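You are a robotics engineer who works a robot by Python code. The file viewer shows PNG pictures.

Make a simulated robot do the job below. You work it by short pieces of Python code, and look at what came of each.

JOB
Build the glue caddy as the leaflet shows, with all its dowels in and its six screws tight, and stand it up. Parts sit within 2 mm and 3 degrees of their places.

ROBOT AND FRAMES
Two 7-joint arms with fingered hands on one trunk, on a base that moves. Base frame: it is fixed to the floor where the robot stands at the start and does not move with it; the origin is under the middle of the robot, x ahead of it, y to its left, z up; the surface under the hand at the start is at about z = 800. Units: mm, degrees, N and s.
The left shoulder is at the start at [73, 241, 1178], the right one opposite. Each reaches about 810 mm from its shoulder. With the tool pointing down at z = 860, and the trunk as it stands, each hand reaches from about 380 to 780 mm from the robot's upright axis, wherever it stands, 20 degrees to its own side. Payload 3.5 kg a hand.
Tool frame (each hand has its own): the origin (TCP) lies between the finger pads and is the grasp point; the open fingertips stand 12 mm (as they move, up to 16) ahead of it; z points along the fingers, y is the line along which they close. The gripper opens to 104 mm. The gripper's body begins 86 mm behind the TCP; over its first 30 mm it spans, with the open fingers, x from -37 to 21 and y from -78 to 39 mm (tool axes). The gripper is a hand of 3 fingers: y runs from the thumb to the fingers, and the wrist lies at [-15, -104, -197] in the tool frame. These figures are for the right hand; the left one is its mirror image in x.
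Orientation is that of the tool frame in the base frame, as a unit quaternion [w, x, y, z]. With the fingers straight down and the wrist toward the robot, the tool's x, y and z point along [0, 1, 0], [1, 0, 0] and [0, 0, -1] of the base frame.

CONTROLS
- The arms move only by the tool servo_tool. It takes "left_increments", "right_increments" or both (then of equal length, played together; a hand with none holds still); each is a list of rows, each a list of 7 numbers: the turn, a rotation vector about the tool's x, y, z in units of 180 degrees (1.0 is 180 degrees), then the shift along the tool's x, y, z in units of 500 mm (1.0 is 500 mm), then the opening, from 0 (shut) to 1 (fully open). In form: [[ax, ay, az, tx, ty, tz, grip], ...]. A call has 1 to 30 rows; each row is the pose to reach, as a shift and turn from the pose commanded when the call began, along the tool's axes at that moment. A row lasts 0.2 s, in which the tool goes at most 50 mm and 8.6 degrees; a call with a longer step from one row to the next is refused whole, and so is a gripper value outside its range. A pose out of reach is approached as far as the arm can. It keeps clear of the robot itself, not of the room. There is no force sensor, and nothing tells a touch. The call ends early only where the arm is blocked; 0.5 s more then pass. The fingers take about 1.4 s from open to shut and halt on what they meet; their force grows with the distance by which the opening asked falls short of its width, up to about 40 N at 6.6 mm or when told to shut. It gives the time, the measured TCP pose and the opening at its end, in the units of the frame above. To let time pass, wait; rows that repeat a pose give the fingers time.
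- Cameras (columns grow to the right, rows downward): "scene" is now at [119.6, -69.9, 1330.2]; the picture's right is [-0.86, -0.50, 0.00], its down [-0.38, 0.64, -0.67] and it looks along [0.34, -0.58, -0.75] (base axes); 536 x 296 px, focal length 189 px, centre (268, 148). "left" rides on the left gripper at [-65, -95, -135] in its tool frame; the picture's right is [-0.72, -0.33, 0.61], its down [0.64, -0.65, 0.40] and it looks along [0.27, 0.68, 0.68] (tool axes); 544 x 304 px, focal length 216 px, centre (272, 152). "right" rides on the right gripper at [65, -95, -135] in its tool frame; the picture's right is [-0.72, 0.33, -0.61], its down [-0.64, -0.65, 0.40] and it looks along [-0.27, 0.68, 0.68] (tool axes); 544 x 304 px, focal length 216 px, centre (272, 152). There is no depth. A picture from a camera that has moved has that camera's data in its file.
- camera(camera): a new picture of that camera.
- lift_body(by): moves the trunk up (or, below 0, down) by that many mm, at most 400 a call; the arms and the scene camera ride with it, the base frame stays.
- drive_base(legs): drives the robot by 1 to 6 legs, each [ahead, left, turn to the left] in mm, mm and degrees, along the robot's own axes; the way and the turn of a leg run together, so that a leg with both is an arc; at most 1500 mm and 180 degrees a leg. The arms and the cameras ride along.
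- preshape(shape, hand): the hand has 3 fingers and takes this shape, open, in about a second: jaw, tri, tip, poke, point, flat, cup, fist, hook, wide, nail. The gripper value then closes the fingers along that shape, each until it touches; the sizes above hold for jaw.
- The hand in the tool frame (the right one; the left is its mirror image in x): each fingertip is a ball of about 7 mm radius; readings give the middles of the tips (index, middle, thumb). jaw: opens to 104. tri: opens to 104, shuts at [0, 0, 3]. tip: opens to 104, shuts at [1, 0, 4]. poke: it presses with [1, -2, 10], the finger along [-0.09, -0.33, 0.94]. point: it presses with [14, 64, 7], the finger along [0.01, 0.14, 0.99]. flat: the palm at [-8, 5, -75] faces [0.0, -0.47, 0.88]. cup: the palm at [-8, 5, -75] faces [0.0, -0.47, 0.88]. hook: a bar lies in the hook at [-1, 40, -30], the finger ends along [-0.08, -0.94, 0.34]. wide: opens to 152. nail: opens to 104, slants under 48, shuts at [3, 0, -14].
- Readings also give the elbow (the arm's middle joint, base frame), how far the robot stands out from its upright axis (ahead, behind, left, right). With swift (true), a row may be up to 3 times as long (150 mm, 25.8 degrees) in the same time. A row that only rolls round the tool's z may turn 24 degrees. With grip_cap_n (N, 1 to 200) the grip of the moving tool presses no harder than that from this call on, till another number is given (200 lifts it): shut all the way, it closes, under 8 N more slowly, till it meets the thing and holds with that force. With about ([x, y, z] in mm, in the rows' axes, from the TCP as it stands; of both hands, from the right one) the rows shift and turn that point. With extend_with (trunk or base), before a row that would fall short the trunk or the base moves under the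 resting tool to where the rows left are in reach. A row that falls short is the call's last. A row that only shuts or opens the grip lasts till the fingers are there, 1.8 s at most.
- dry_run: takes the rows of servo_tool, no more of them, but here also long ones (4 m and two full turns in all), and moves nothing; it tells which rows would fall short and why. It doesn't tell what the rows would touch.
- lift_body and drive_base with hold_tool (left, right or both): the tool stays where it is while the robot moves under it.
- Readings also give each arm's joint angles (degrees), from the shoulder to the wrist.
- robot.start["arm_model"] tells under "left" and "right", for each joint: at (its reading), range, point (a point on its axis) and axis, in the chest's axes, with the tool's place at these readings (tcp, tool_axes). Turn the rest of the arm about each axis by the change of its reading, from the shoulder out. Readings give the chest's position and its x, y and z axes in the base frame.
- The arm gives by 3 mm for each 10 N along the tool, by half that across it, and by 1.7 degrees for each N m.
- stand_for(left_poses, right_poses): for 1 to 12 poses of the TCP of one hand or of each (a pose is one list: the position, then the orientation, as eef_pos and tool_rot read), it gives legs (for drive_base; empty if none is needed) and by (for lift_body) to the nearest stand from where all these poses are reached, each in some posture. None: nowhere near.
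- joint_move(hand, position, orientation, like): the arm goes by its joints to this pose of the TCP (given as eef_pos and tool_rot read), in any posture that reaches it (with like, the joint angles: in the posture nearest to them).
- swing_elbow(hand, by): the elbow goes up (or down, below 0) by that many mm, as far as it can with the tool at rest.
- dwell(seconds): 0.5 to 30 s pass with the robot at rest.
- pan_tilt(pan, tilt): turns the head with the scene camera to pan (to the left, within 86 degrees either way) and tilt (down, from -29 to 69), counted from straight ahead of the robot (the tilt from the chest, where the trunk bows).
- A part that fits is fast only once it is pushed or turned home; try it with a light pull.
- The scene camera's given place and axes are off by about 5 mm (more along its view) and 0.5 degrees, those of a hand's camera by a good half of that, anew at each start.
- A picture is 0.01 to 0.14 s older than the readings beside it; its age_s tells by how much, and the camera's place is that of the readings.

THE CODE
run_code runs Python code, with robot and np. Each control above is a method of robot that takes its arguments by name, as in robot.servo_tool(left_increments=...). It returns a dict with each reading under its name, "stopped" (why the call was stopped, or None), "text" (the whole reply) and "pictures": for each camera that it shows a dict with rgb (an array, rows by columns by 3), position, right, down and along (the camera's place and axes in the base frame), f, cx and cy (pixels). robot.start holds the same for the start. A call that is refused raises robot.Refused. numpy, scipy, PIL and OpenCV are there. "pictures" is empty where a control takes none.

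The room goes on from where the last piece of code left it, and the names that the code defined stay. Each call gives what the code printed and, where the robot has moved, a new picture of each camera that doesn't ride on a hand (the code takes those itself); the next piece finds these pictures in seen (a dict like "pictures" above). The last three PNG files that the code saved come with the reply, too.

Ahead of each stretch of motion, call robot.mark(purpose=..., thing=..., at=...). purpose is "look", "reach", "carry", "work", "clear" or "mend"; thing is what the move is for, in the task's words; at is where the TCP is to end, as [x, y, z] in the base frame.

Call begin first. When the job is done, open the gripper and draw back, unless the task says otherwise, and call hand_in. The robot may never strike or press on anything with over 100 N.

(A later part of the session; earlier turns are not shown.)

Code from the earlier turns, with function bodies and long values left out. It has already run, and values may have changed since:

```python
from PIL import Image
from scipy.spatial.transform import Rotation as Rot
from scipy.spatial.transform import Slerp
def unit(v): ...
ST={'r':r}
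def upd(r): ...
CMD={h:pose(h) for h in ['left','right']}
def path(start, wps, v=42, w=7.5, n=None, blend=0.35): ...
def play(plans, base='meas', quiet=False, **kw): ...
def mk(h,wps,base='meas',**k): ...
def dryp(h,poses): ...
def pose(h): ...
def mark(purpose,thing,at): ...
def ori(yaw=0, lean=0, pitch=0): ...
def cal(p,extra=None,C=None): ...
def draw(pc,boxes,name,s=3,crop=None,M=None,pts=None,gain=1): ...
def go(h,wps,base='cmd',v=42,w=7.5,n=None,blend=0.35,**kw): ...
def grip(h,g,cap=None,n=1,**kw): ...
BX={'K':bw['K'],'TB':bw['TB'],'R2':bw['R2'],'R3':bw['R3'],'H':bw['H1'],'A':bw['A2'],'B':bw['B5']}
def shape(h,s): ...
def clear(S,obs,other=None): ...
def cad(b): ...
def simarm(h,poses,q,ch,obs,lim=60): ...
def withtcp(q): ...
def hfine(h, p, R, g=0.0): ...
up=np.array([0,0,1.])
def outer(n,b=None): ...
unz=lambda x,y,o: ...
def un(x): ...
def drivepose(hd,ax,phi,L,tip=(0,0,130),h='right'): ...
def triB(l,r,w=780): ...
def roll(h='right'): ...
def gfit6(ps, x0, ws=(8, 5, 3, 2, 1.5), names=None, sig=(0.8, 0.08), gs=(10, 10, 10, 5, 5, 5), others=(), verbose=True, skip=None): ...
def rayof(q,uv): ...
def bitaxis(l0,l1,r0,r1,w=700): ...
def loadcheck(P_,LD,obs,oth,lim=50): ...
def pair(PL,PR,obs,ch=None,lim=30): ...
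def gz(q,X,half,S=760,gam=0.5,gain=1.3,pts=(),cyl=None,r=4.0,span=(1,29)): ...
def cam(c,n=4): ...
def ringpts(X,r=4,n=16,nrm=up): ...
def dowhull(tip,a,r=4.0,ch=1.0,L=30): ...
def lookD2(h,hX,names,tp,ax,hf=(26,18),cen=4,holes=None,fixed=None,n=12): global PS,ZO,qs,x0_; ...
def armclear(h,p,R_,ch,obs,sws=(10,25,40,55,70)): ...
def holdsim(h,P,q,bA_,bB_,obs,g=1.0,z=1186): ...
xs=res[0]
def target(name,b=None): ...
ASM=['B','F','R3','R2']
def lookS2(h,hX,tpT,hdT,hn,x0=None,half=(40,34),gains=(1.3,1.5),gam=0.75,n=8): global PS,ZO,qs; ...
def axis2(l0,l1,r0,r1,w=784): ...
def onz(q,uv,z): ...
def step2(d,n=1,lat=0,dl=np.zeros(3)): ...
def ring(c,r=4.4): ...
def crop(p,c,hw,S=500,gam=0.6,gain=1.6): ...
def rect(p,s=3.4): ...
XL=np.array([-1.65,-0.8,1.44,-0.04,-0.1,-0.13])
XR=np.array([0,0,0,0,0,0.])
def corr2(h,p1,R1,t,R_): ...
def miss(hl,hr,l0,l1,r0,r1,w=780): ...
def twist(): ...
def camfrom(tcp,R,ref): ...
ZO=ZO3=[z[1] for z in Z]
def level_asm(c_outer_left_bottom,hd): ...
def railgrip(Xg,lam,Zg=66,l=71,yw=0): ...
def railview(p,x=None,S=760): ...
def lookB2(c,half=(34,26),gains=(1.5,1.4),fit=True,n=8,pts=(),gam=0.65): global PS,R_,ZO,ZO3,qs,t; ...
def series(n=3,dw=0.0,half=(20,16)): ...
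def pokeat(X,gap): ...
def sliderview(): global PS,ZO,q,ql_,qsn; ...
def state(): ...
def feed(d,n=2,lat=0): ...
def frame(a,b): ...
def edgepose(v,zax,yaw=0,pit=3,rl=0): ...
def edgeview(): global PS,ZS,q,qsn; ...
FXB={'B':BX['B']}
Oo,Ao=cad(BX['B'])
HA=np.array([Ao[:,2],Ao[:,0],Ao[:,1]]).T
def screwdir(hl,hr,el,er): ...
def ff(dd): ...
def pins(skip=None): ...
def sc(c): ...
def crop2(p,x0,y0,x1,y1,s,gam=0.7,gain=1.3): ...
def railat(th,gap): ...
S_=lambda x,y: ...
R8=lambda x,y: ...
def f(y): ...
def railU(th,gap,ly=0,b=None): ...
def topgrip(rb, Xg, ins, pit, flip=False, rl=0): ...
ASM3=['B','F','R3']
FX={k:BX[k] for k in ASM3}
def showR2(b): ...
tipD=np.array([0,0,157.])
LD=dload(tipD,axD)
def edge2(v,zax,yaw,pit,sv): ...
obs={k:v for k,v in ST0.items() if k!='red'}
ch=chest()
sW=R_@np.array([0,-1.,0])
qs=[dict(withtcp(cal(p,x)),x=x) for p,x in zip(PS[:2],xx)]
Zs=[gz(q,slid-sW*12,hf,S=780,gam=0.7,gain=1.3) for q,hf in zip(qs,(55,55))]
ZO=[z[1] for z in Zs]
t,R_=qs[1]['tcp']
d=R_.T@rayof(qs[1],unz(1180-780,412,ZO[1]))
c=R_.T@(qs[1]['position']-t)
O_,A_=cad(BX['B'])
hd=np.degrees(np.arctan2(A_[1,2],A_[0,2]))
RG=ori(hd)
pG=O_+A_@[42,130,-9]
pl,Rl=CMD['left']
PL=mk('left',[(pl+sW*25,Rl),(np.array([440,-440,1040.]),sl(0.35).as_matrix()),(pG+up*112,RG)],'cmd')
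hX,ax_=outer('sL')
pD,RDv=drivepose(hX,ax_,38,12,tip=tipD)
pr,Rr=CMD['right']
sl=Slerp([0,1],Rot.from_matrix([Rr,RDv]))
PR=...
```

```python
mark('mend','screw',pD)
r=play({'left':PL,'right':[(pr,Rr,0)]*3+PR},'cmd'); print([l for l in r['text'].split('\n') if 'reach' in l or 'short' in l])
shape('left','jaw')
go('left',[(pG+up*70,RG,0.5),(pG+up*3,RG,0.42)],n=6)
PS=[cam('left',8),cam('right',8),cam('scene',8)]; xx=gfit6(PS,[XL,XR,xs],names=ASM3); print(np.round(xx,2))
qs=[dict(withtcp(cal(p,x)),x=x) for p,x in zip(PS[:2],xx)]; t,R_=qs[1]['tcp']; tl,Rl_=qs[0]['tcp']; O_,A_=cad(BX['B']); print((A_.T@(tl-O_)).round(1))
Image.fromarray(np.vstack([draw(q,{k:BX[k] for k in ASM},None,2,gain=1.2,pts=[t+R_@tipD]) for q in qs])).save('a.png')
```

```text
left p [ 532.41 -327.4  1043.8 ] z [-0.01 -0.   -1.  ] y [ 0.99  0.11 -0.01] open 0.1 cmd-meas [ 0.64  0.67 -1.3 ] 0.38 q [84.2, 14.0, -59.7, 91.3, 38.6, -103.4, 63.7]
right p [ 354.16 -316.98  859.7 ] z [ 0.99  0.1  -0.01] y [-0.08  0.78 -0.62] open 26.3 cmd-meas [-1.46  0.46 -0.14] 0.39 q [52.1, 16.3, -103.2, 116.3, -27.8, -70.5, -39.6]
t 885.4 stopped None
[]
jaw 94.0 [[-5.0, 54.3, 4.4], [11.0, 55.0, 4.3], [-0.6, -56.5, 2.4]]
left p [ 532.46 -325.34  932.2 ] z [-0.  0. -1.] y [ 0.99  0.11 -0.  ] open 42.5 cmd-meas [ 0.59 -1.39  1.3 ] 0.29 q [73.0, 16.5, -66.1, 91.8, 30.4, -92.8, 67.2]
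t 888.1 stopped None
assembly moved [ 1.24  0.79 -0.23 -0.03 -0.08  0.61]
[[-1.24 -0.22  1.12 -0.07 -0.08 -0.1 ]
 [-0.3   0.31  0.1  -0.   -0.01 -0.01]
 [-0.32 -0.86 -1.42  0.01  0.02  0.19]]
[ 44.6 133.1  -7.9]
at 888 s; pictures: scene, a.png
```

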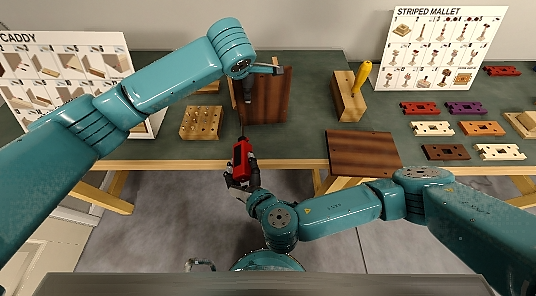

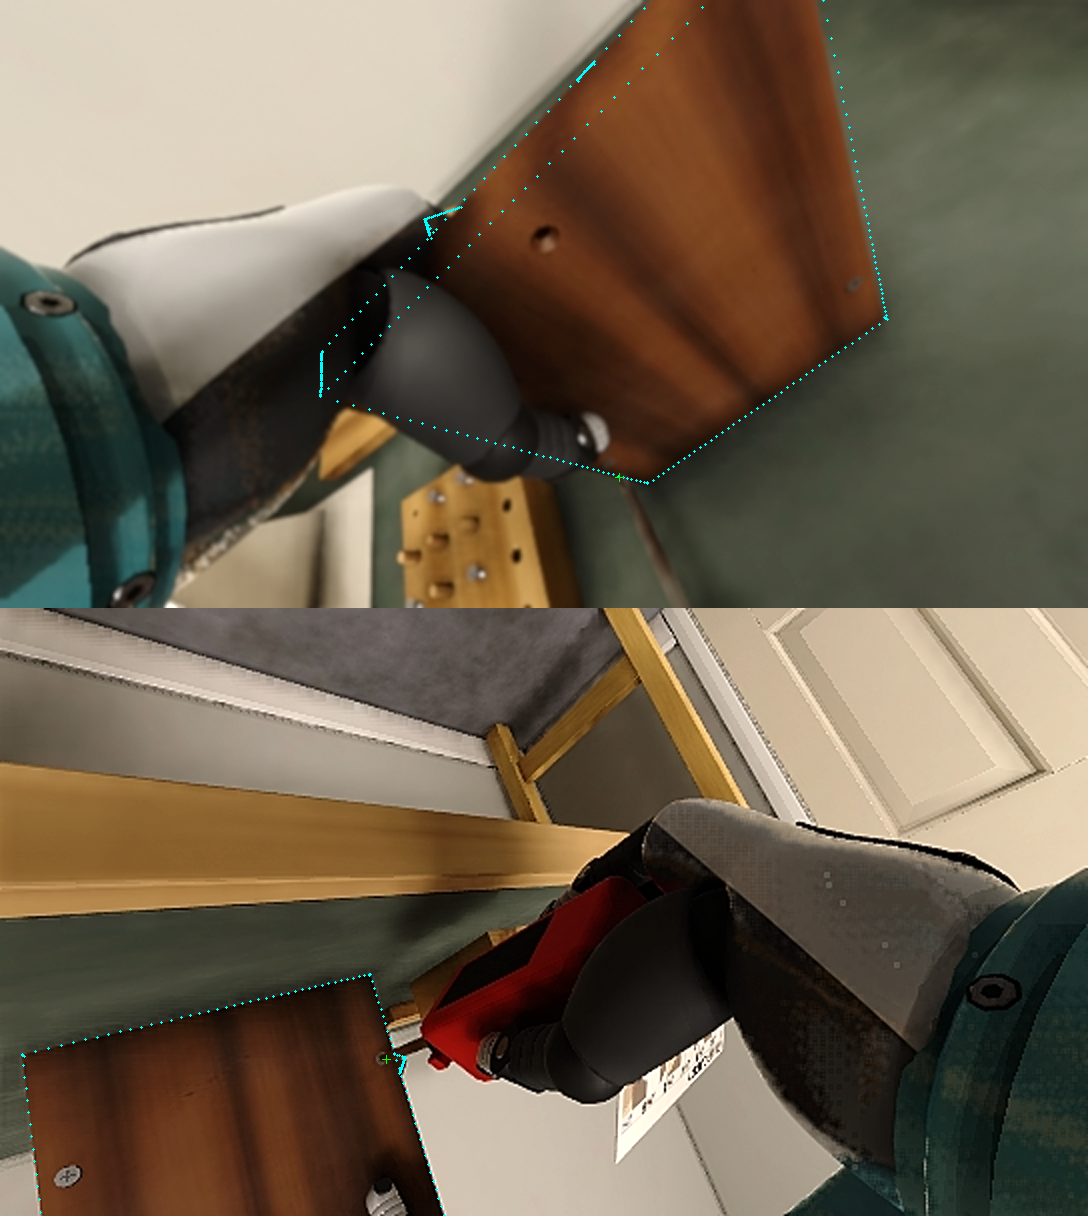

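```python
pl,Rl=CMD['left']; c_=-A_[:,2]*1.0-A_[:,0]*1.5
play({'left':[(pl+c_-up*4,Rl,0.3)]},'cmd',quiet=True); grip('left',0.0,cap=40)
play({'left':[(pl+c_-up*d,Rl,0) for d in (9,15,19)]},'cmd')
def refit(names=None,scene=True):
    global PS,xx,qs,t,R_,tl,Rl_,O_,A_,hX,ax_,HA,FX,FXB,Oo,Ao
    PS=[cam('left',8),cam('right',8)]+([cam('scene',6)] if scene else []); xx=gfit6(PS,[XL,XR,xs][:len(PS)],names=names or ASM3)
    qs=[dict(withtcp(cal(p,x)),x=x) for p,x in zip(PS[:2],xx)]; t,R_=qs[1]['tcp']; tl,Rl_=qs[0]['tcp']; O_,A_=cad(BX['B']); Oo,Ao=O_,A_
    hX,ax_=outer(SN); HA=np.array([ax_,A_[:,0],A_[:,1]]).T; FX={k:BX[k] for k in names or ASM3}; FXB={'B':BX['B']}
def zoom2(c,half=(22,18),pts=(),gains=(1.7,1.6),gam=0.6):
    global ZO,ZO3
    Z=[gz(q,c,hf,S=780,gam=gam,gain=g_,pts=list(pts)) for q,hf,g_ in zip(qs,half,gains)]; ZO=ZO3=[z[1] for z in Z]
    Image.fromarray(np.hstack([z[0] for z in Z])).save('a.png')
SN='sL'; refit(); print(HA.round(3),hX); zoom2(hX-ax_*18,(34,24),[hX,t+R_@tipD]); print((HA.T@(t+R_@tipD-hX)).round(1))
```

```text
left p [ 532.69 -327.83  930.7 ] z [-0.  0. -1.] y [ 0.99  0.11 -0.  ] open 9.3 cmd-meas [-0.46 -0.5  -1.2 ] 0.29 q [72.8, 16.2, -66.2, 91.4, 30.1, -92.5, 67.4]
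t 890.6 stopped None
tips [[-5.0, 12.2, 3.2], [11.4, 12.2, 3.7], [-0.3, -14.5, 1.7]]
left p [ 532.7  -328.68  928.  ] z [ 0.01 -0.   -1.  ] y [0.99 0.11 0.01] open 9.1 cmd-meas [ -0.48   0.35 -13.5 ] 0.46 q [72.4, 16.2, -66.1, 91.2, 29.3, -91.6, 67.3]
t 891.8 stopped None
assembly moved [-0.31  0.39 -0.53 -0.07  0.07 -0.07]
[[ 0.99 -0.12  0.  ]
 [ 0.12  0.99  0.  ]
 [-0.   -0.    1.  ]] [ 521.04 -297.82  858.  ]
[-11.3  -0.5   2.8]
at 892 s; pictures: scene, a.png
```

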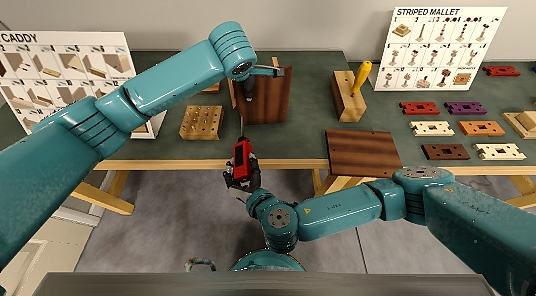

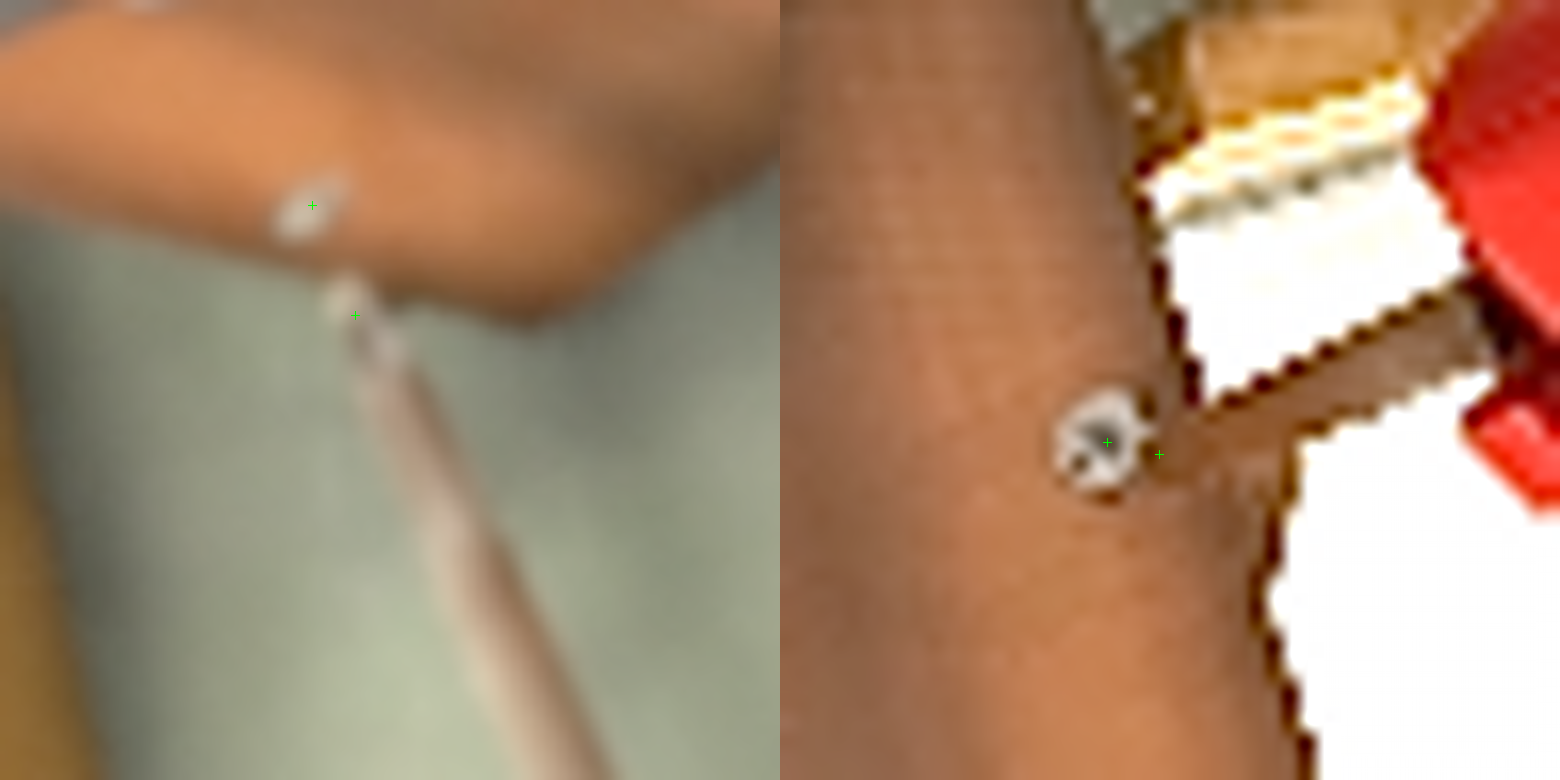

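```python
X,P=miss((310,210),(1101,441),(385,385),(560,770),(1260,418),(1470,327)); Xt=triB((338,278),(1138,468)); axn=bitaxis((385,385),(560,770),(1260,418),(1470,327),w=780)
```

```text
rel hole [-0.14 -0.05 -0.1 ] tool [  1.9   2.3 168.1] [array([ 0.3, -0.3]), array([ 0.4, -0. ])]
bit line - head [ 0.   -0.61  3.31]
rel hole [-7.98 -0.97  3.18] tool [ -0.1  -0.6 160.3] [array([ 0.1, -0.2]), array([ 0.2, -0. ])]
tool [0.   0.02 1.  ] hole [ 1.   -0.   -0.01]
at 892 s; pictures: none, as the robot has not moved
```

```python
tipD=np.array([-0.1,-0.6,160.3]); axD=unit(axn); pr,Rr=CMD['right']
go('right',[(pr+HA@[6,0.7,-3.3],Rr)],n=2); refit(scene=False); zoom2(hX-ax_*12,(26,18),[hX,t+R_@tipD]); print((HA.T@(t+R_@tipD-hX)).round(1))
```

```text
right p [ 359.75 -316.71  856.9 ] z [ 0.99  0.1  -0.  ] y [-0.08  0.78 -0.62] open 25.9 cmd-meas [-1.19  1.56 -0.67] 0.33 q [52.3, 16.3, -102.9, 114.6, -27.7, -68.8, -39.0]
t 893.3 stopped None
assembly moved [ 0.18 -0.24  0.06  0.11 -0.01  0.04]
[-0.5 -1.  -0.6]
at 893 s; pictures: scene, a.png
```

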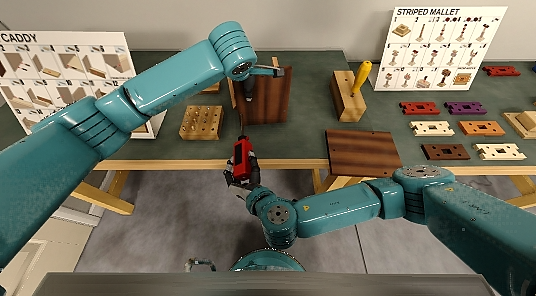

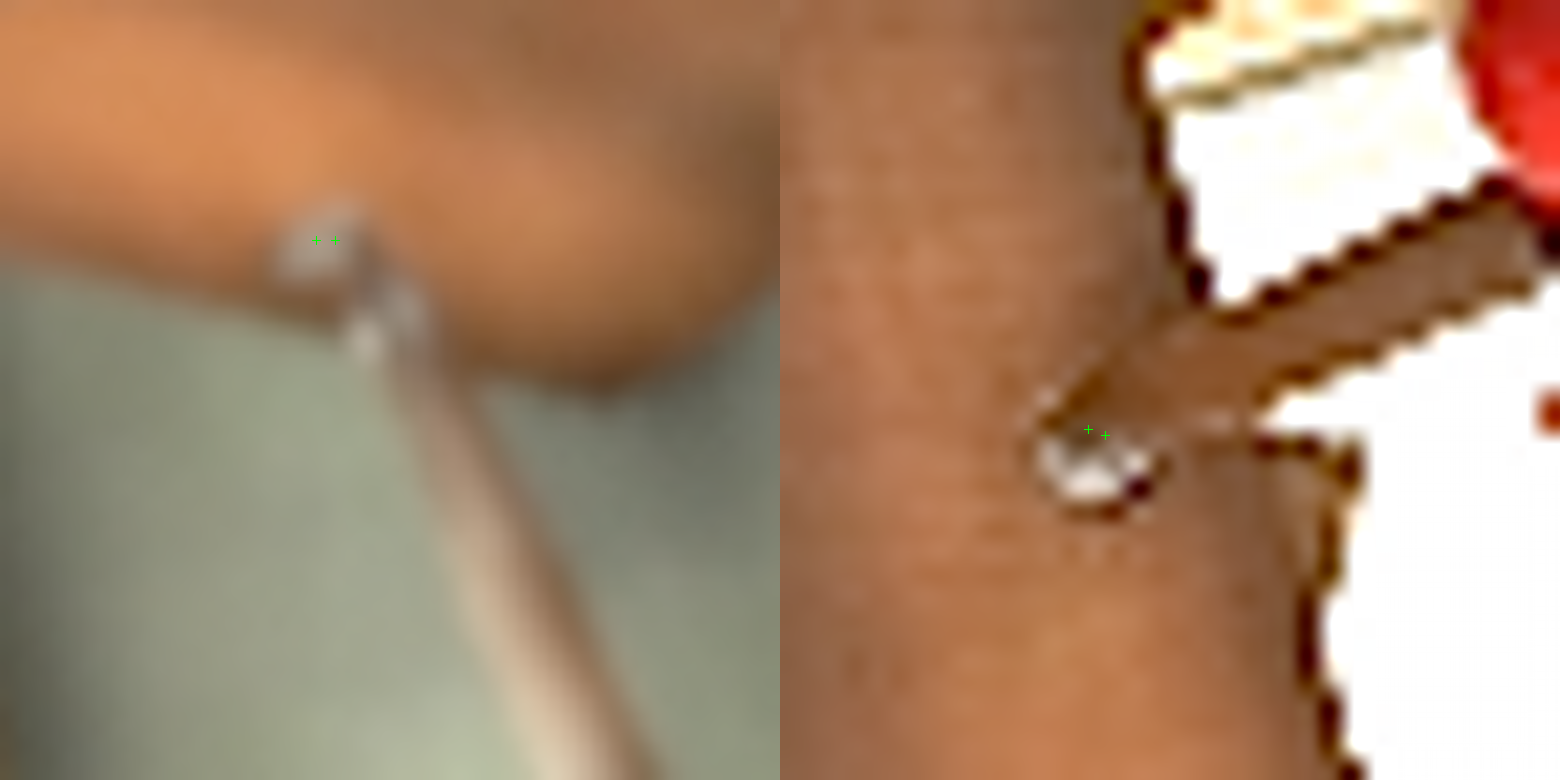

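```python
X,P=miss((318,245),(1100,440),(424,390),(602,770),(1270,358),(1500,250))
```

```text
rel hole [-0.47 -0.3   0.27] tool [ -1.2  -0.6 160.3] [array([ 0.1, -0.2]), array([ 0.2, -0. ])]
bit line - head [ 0.   -2.36 -0.01]
at 893 s; pictures: none, as the robot has not moved
```

```python
pr,Rr=CMD['right']; lat=HA@[0,2.0,0.1]
play({'right':[(pr+lat-ax_*0.5,Rr,0),(pr+lat+ax_*1.5,Rr,0),(pr+lat+ax_*3.2,Rr,0)]},'cmd'); m0=pose('right')[0].copy(); state()
refit(scene=False); zoom2(hX-ax_*12,(26,18),[hX]); print((HA.T@(t+R_@tipD-hX)).round(1))
```

```text
right p [ 362.51 -313.36  856.8 ] z [ 0.99  0.1  -0.  ] y [-0.08  0.78 -0.62] open 25.9 cmd-meas [-1.    0.56 -0.47] 0.33 q [52.4, 15.8, -102.6, 114.0, -27.4, -68.6, -39.1]
t 894.3 stopped None
t 894.3 adv [0. 0. 0.] defl [-0.9  0.7 -0.5] twist [ 0.14  0.13 -0.27] roll 3
assembly moved [ 0.02 -0.03  0.07 -0.13 -0.01 -0.03]
[ 1.5  1.4 -0.5]
at 894 s; pictures: scene, a.png
```

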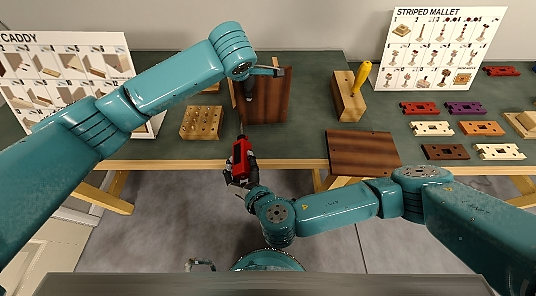

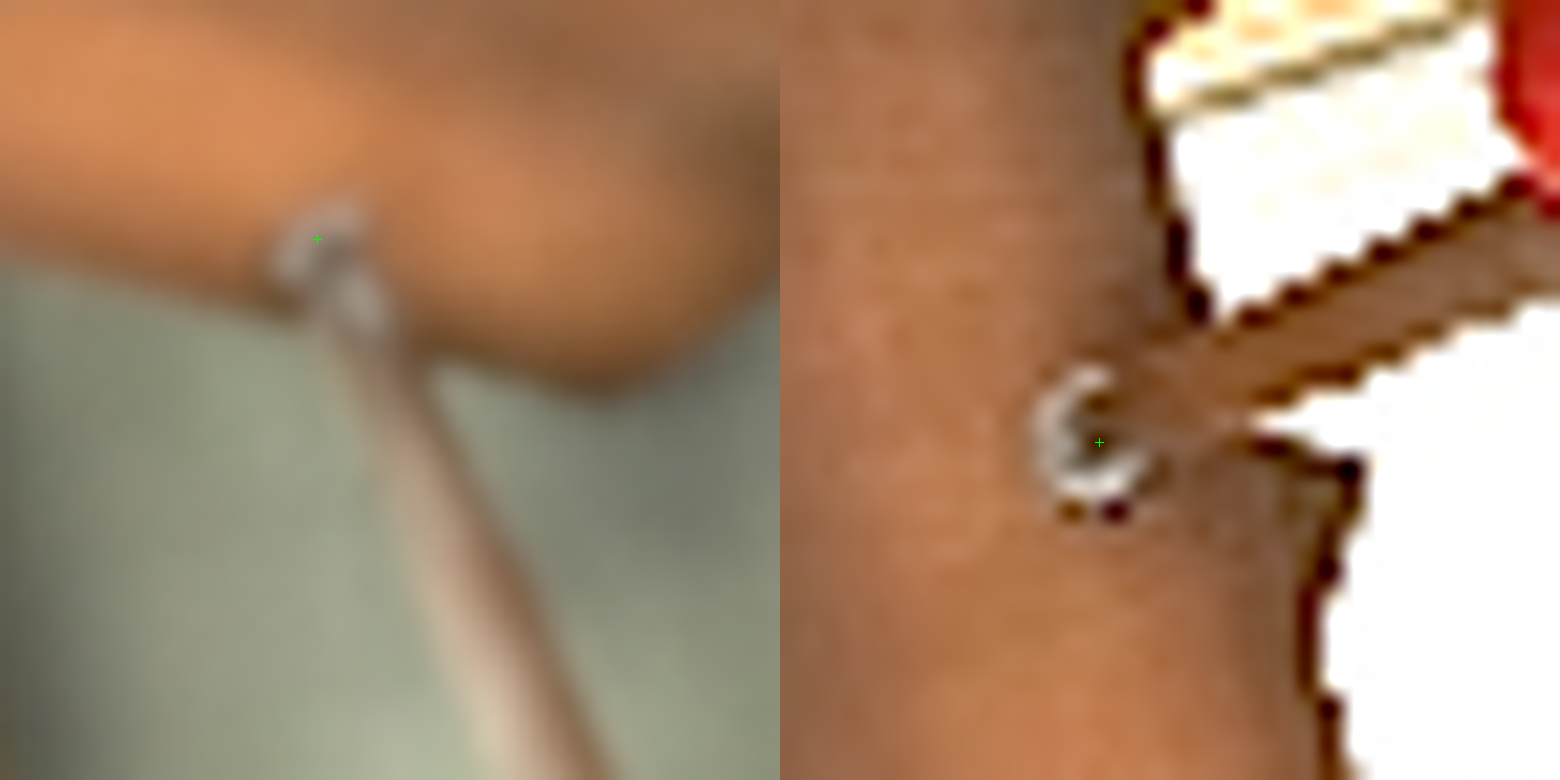

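```python
mark('mend','screw',pose('right')[0])
base0=CMD['right'][0].copy()
def ease(extra=0.0):
    pr,Rr=CMD['right']; adv=ax_@(pose('right')[0]-m0); tgt=base0+ax_*(adv-1.0+extra)
    play({'right':[((pr+tgt)/2,Rr,0),(tgt,Rr,0)]},'cmd',quiet=True); state()
def views(names=None):
    global PS,qs
    PS=[cam('left',6),cam('right',6),cam('scene',6)]; qq=[cal(p,x) for p,x in zip(PS,[xx[0],xx[1],xs])]; bxs={k:BX[k] for k in names or ASM}
    a=draw(qq[0],bxs,None,4,gain=1.3)[600:1200,500:1400]; b=draw(qq[1],bxs,None,4,gain=1.3)[600:1200,500:1160]; c=draw(qq[2],bxs,None,8,gain=1.1)[300:1200,1500:2500]
    Image.fromarray(np.hstack([a,b])).save('a.png'); Image.fromarray(c).save('b.png')
feed(7.5,2,ff(6)); upd(robot.dwell(seconds=0.5)); state(); ease(); views()
```

```text
t 895.2 adv [1.8 0.1 0.5] defl [ 4.7 -0.9  0.5] twist [-0.21  0.14  0.04] roll 5
t 895.7 adv [1.9 0.1 0.5] defl [ 4.6 -0.9  0.5] twist [-0.21  0.14  0.04] roll 6
t 896.4 adv [0.9 1.  1. ] defl [-0.9 -0.3 -1.5] twist [ 0.21  0.17 -0.19] roll 2
at 896 s; pictures: scene, a.png, b.png
```

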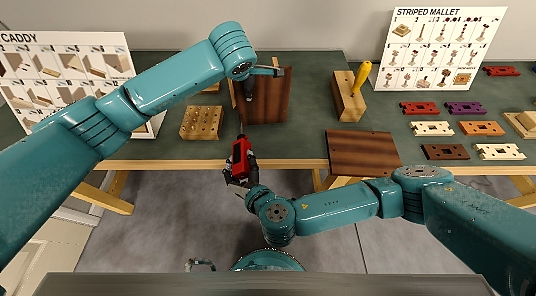

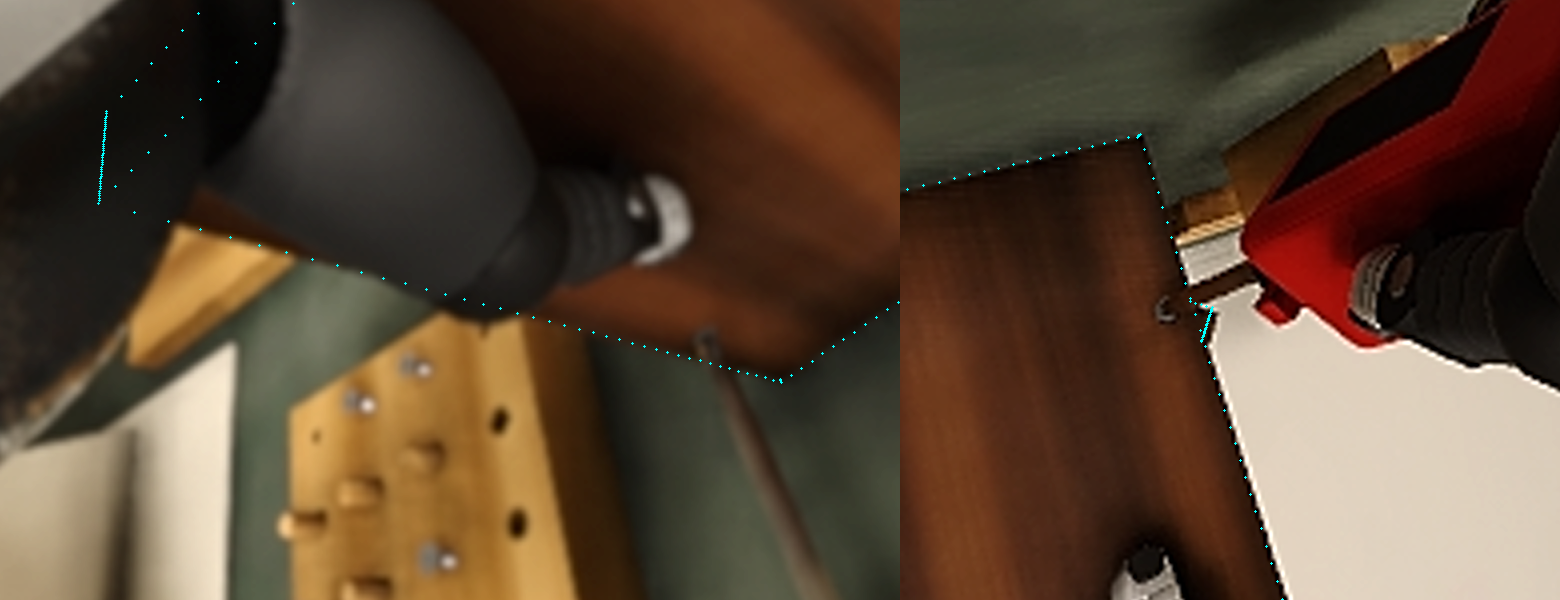

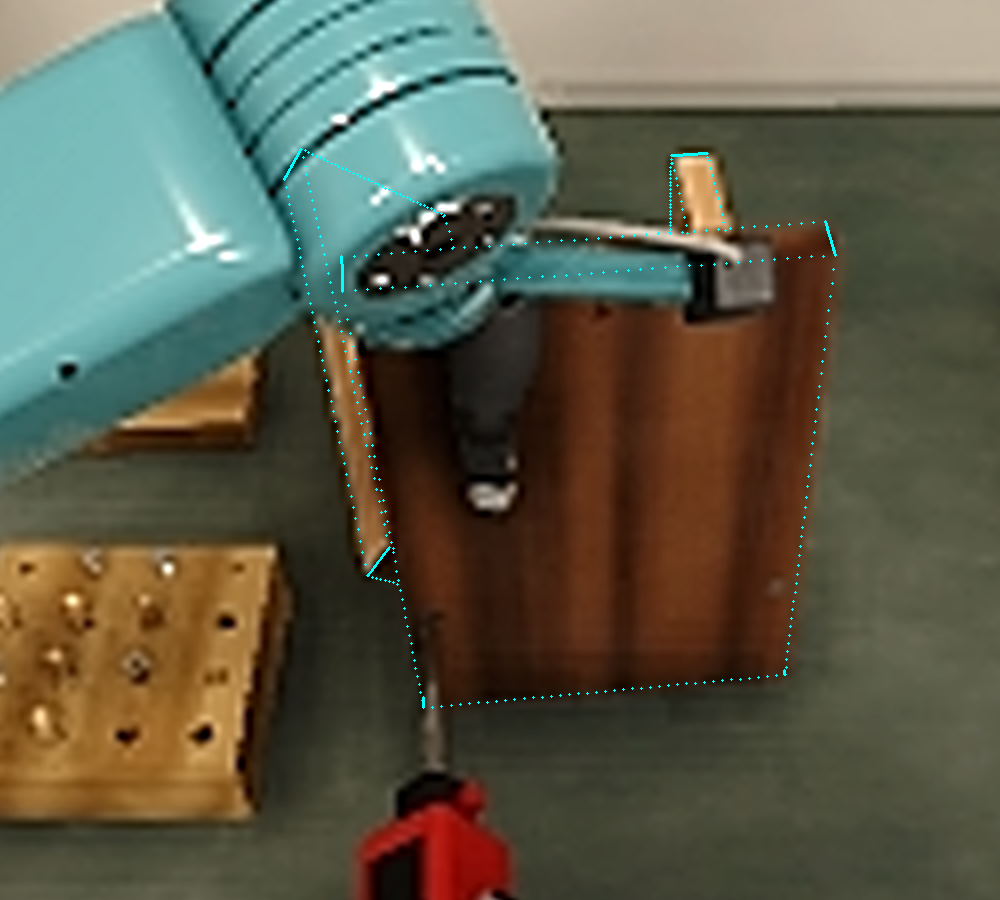

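```python
step2(10,3,ff(8)+HA@[0,0,0.8],dl=np.array([0,0,-4.5])); print(twist())
for k in range(4):
    upd(robot.dwell(seconds=0.5)); d=state(); z=twist()[2]
    if z<-0.1 or d>15: break
    if k<3: feed(3,1,ff(3))
ease(); views()
```

```text
t 897.3 adv [3.  1.3 2.7] defl [ 7.1 -2.6 -0.4] roll 3 left defl [ -4.   -1.4 -18.8] at [ 536.2 -327.   928.8]
[-0.42 -0.07  0.33]
t 897.9 adv [3.5 1.3 3.2] defl [ 6.6 -2.7 -0.9] twist [-0.33  0.16  0.47] roll 5
t 898.4 adv [3.3 0.3 2.6] defl [ 9.7 -2.3  0.5] twist [-0.13  0.06  0.49] roll 10
t 899.0 adv [ 5.3 -0.5  3.2] defl [ 7.7 -1.5 -0.1] twist [-0.25  0.13  0.73] roll 17
t 899.4 adv [ 5.3 -1.4  2.8] defl [10.7 -1.5  1. ] twist [-0.33  0.12  0.81] roll 19
t 900.0 adv [6.3 0.3 3.2] defl [ 9.7 -3.2  0.6] twist [-0.53 -0.11  0.94] roll 22
t 900.3 adv [ 8.  -0.2  2.8] defl [11.  -3.3  1.7] twist [-0.62 -0.07  0.83] roll 23
t 900.9 adv [8.4 0.1 3.1] defl [10.7 -3.6  1.4] twist [-0.62 -0.1   1.17] roll 27
t 901.8 adv [5.7 0.4 0.7] defl [ 0.7  0.3 -1.2] twist [-0.02 -0.21  0.2 ] roll 22
at 902 s; pictures: scene, a.png, b.png
```

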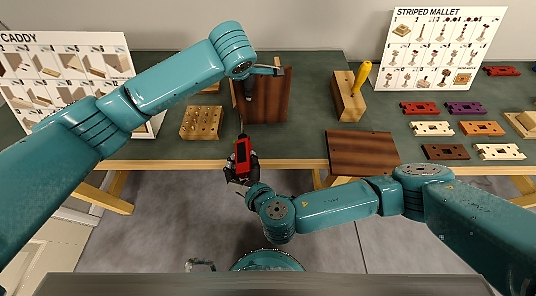

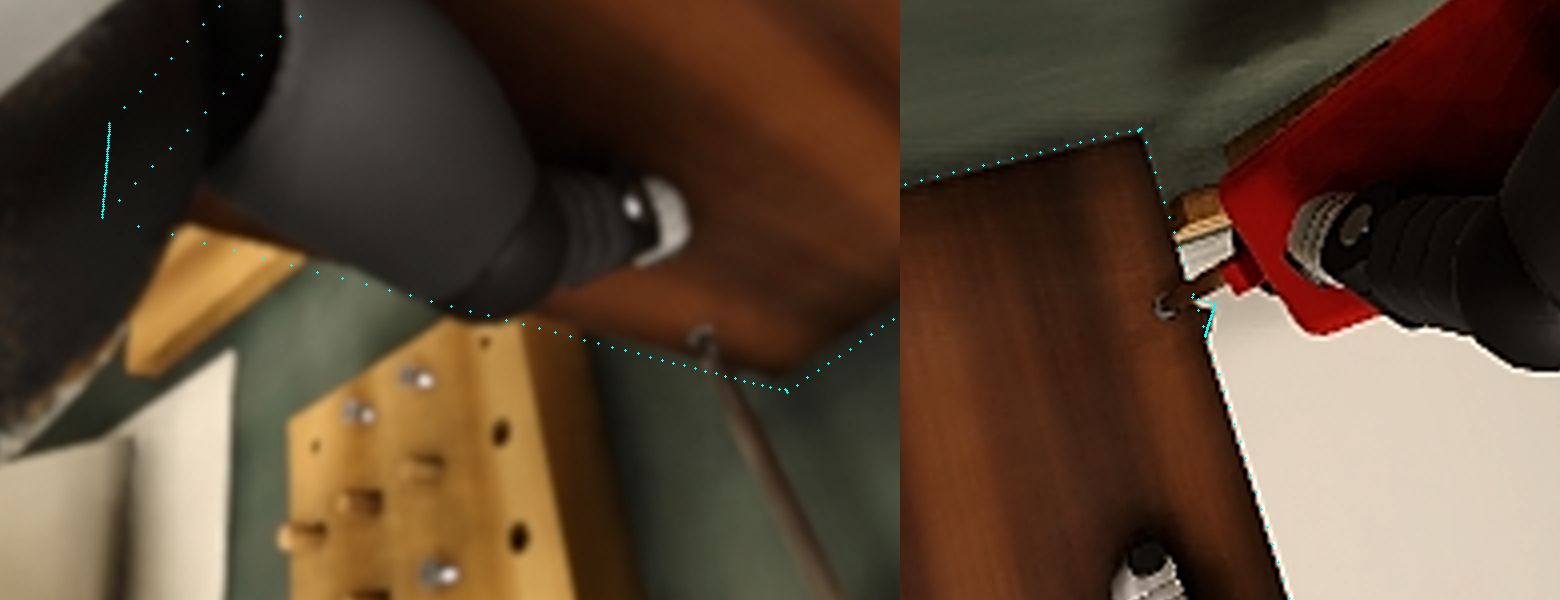

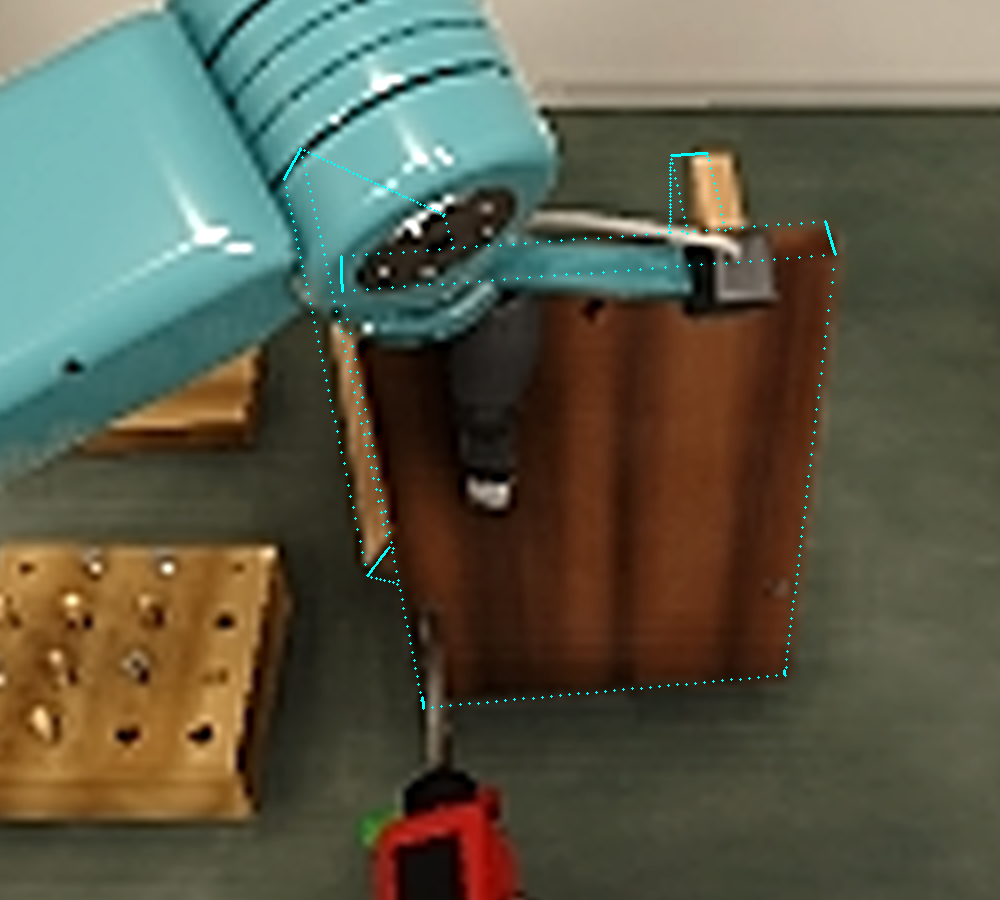

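```python
Oold,Aold=cad(BX['B']); r2=BX['R2']; refit(); BX['R2']=(O_+A_@(Aold.T@(r2[0]-Oold)),A_@Aold.T@r2[1],r2[2])
print(np.degrees(np.arctan2(A_[1,2],A_[0,2])),A_.round(3),(CMD['left'][0]-pose('left')[0]).round(1))
zoom2(hX-ax_*12,(26,18),[hX]); Image.fromarray(draw(cal(PS[2],xx[2]),{k:BX[k] for k in ASM},None,8,gain=1.1)[300:1200,1500:2500]).save('b.png'); print(ST['r']['right_fingertips'])
```

```text
assembly moved [ 1.7   0.72  0.62  0.08 -0.16 -1.91]
4.676261573481449 [[-0.08  0.    1.  ]
 [ 1.   -0.    0.08]
 [ 0.    1.   -0.  ]] [ -5.1  -1.6 -17.9]
[[5.7, 23.3, 3.7], [-11.9, 17.3, 2.3], [14.7, -27.0, 1.5]]
at 902 s; pictures: a.png, b.png
```

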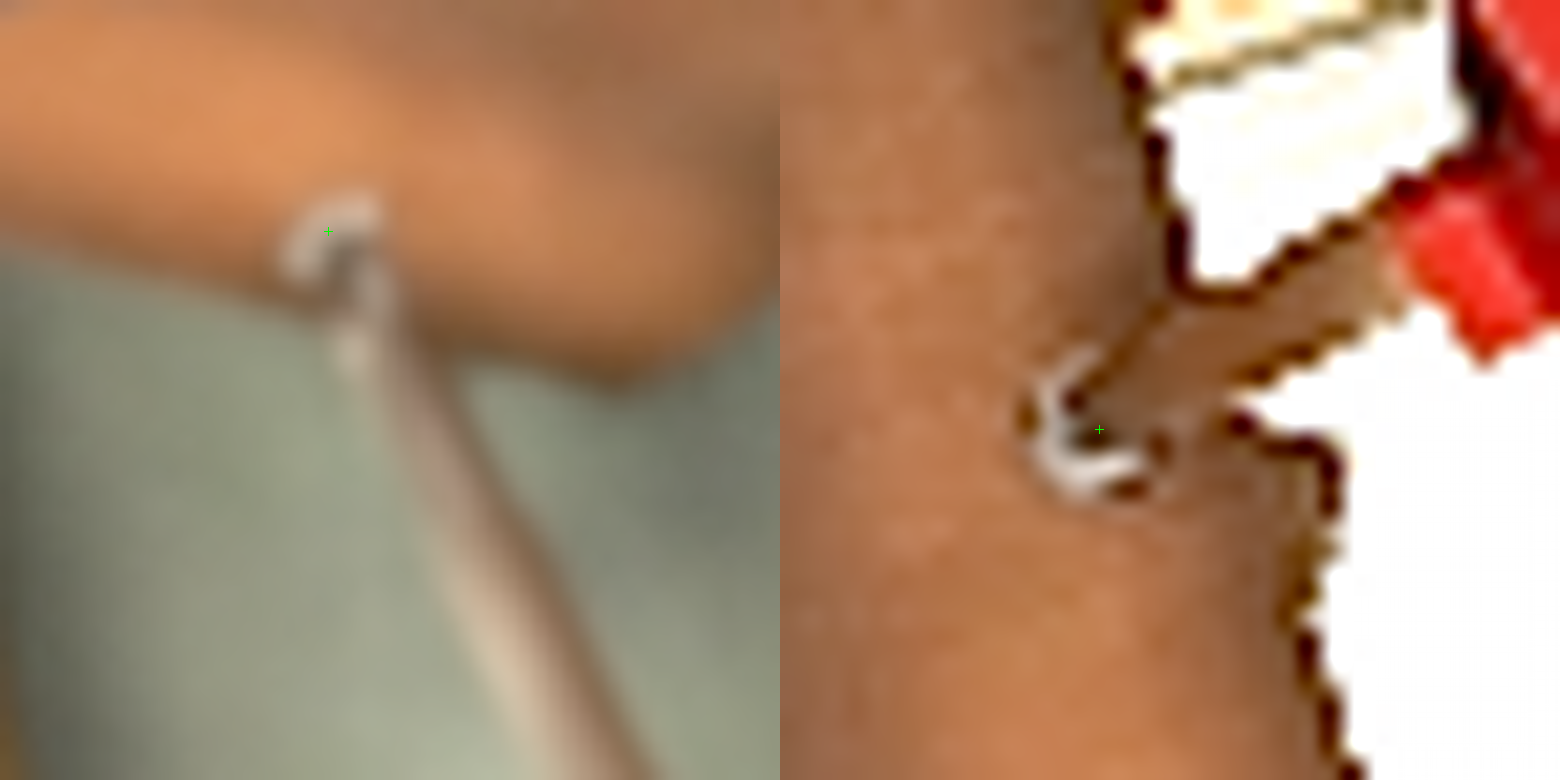

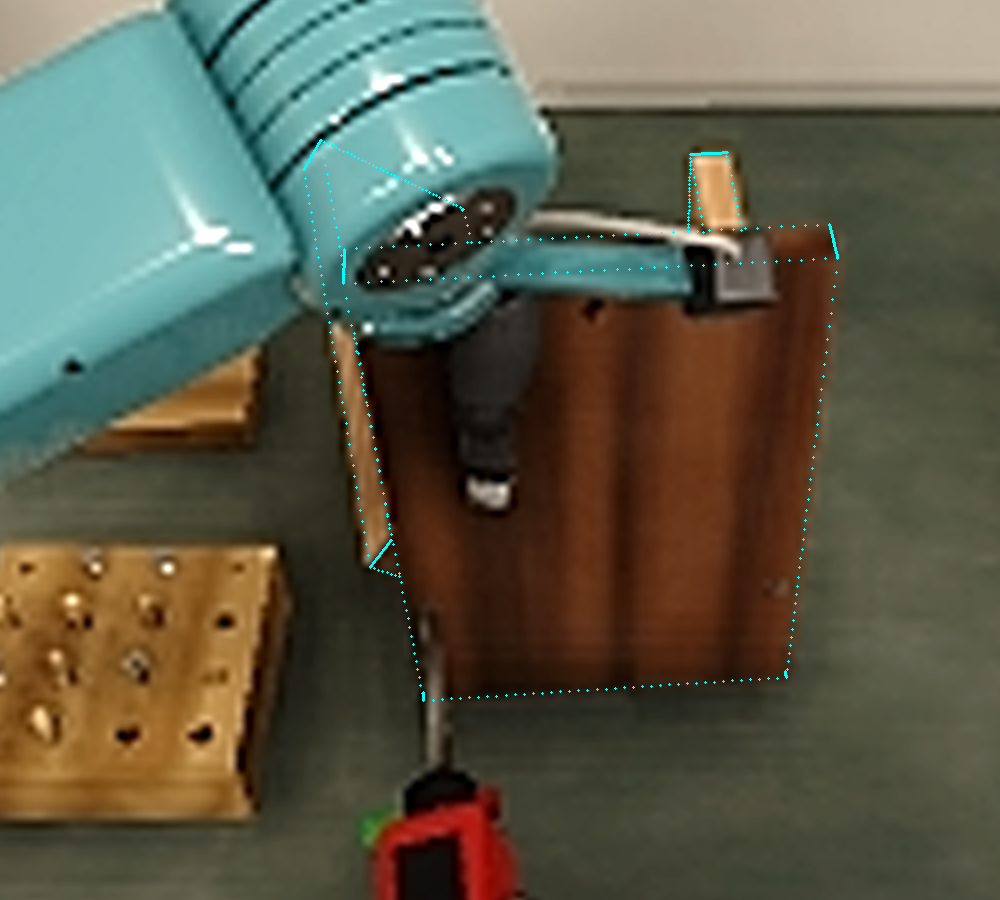

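```python
zoom2(hX-ax_*35,(44,22),[hX]); print(HA.T@R_[:,2])
q_=cal(PS[2],xx[2]); print('dowel end',(A_.T@(BX['R2'][0]+BX['R2'][1]@[20,137,0]-O_)).round(1))
```

```text
[ 1.    0.02 -0.  ]
dowel end [39.8 33.4 -0.8]
at 902 s; pictures: a.png
```

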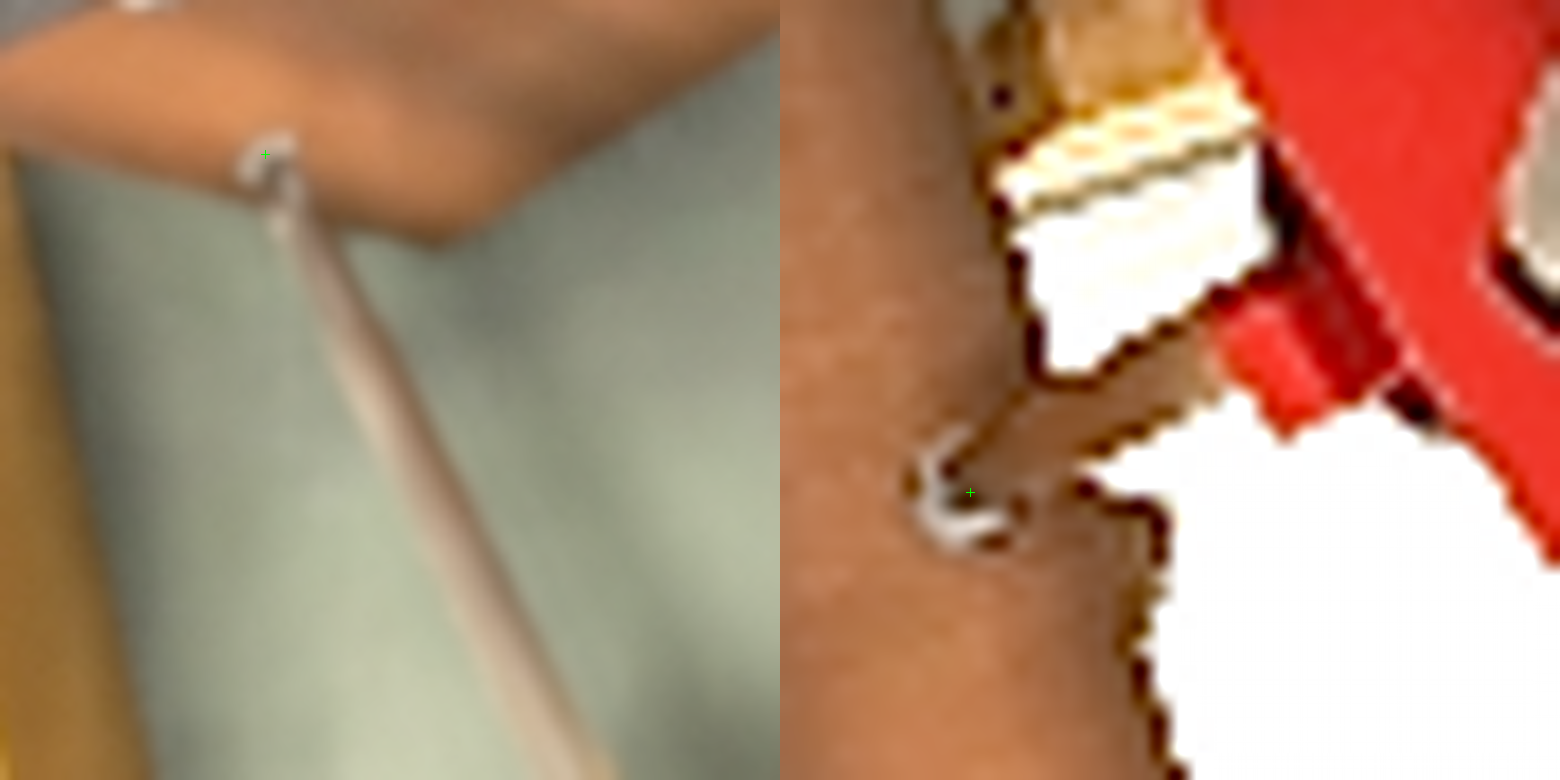

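```python
axn=bitaxis((325,280),(555,770),(1075,421),(1210,343),w=780); Xh=triB((268,162),(965,488)); print('cmd-true',(HA.T@(CMD['right'][0]-t)).round(1))
```

```text
tool [-0.03 -0.02  1.  ] hole [1.   0.03 0.03]
rel hole [-0.78 -0.21 -0.32] tool [  1.7  -2.1 155.6] [array([ 0.2, -0.3]), array([ 0.3, -0. ])]
cmd-true [-0.9 -1.1 -2.3]
at 902 s; pictures: none, as the robot has not moved
```

```python
m0=pose('right')[0].copy(); base0=CMD['right'][0].copy()+HA@[-1,0,1.0]
feed(12,3,ff(12)+HA@[0,0,1.0]); zmax=0
for k in range(4):
    d=feed(3.5,2,ff(3)); z=twist()[2]; zmax=max(zmax,z)
    if z<0.55*zmax or abs(roll())>40: print('gave'); break
    if d>14.5:
        upd(robot.dwell(seconds=0.5)); state(); break
ease(); print((CMD['left'][0]-pose('left')[0]).round(1)); views()
```

```text
t 902.8 adv [1.6 0.5 1.6] defl [11.1 -3.2  1.2] twist [-0.82 -0.23  0.78] roll 27
t 903.7 adv [2.4 0.1 3.3] defl [13.9 -3.5  0.2] twist [-0.9  -0.29  1.19] roll 30
t 904.4 adv [ 4.5 -0.2  4.1] defl [15.2 -4.   0.2] twist [-1.06 -0.34  1.18] roll 33
t 905.0 adv [ 4.6 -0.2  4.1] defl [15.1 -4.   0.2] twist [-1.05 -0.36  1.03] roll 34
t 906.0 adv [3.7 2.1 1.1] defl [-0.3 -1.7 -1.3] twist [-0.2  -0.43  0.28] roll 29
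[ -6.2   0.8 -17.7]
at 906 s; pictures: scene, a.png, b.png
```

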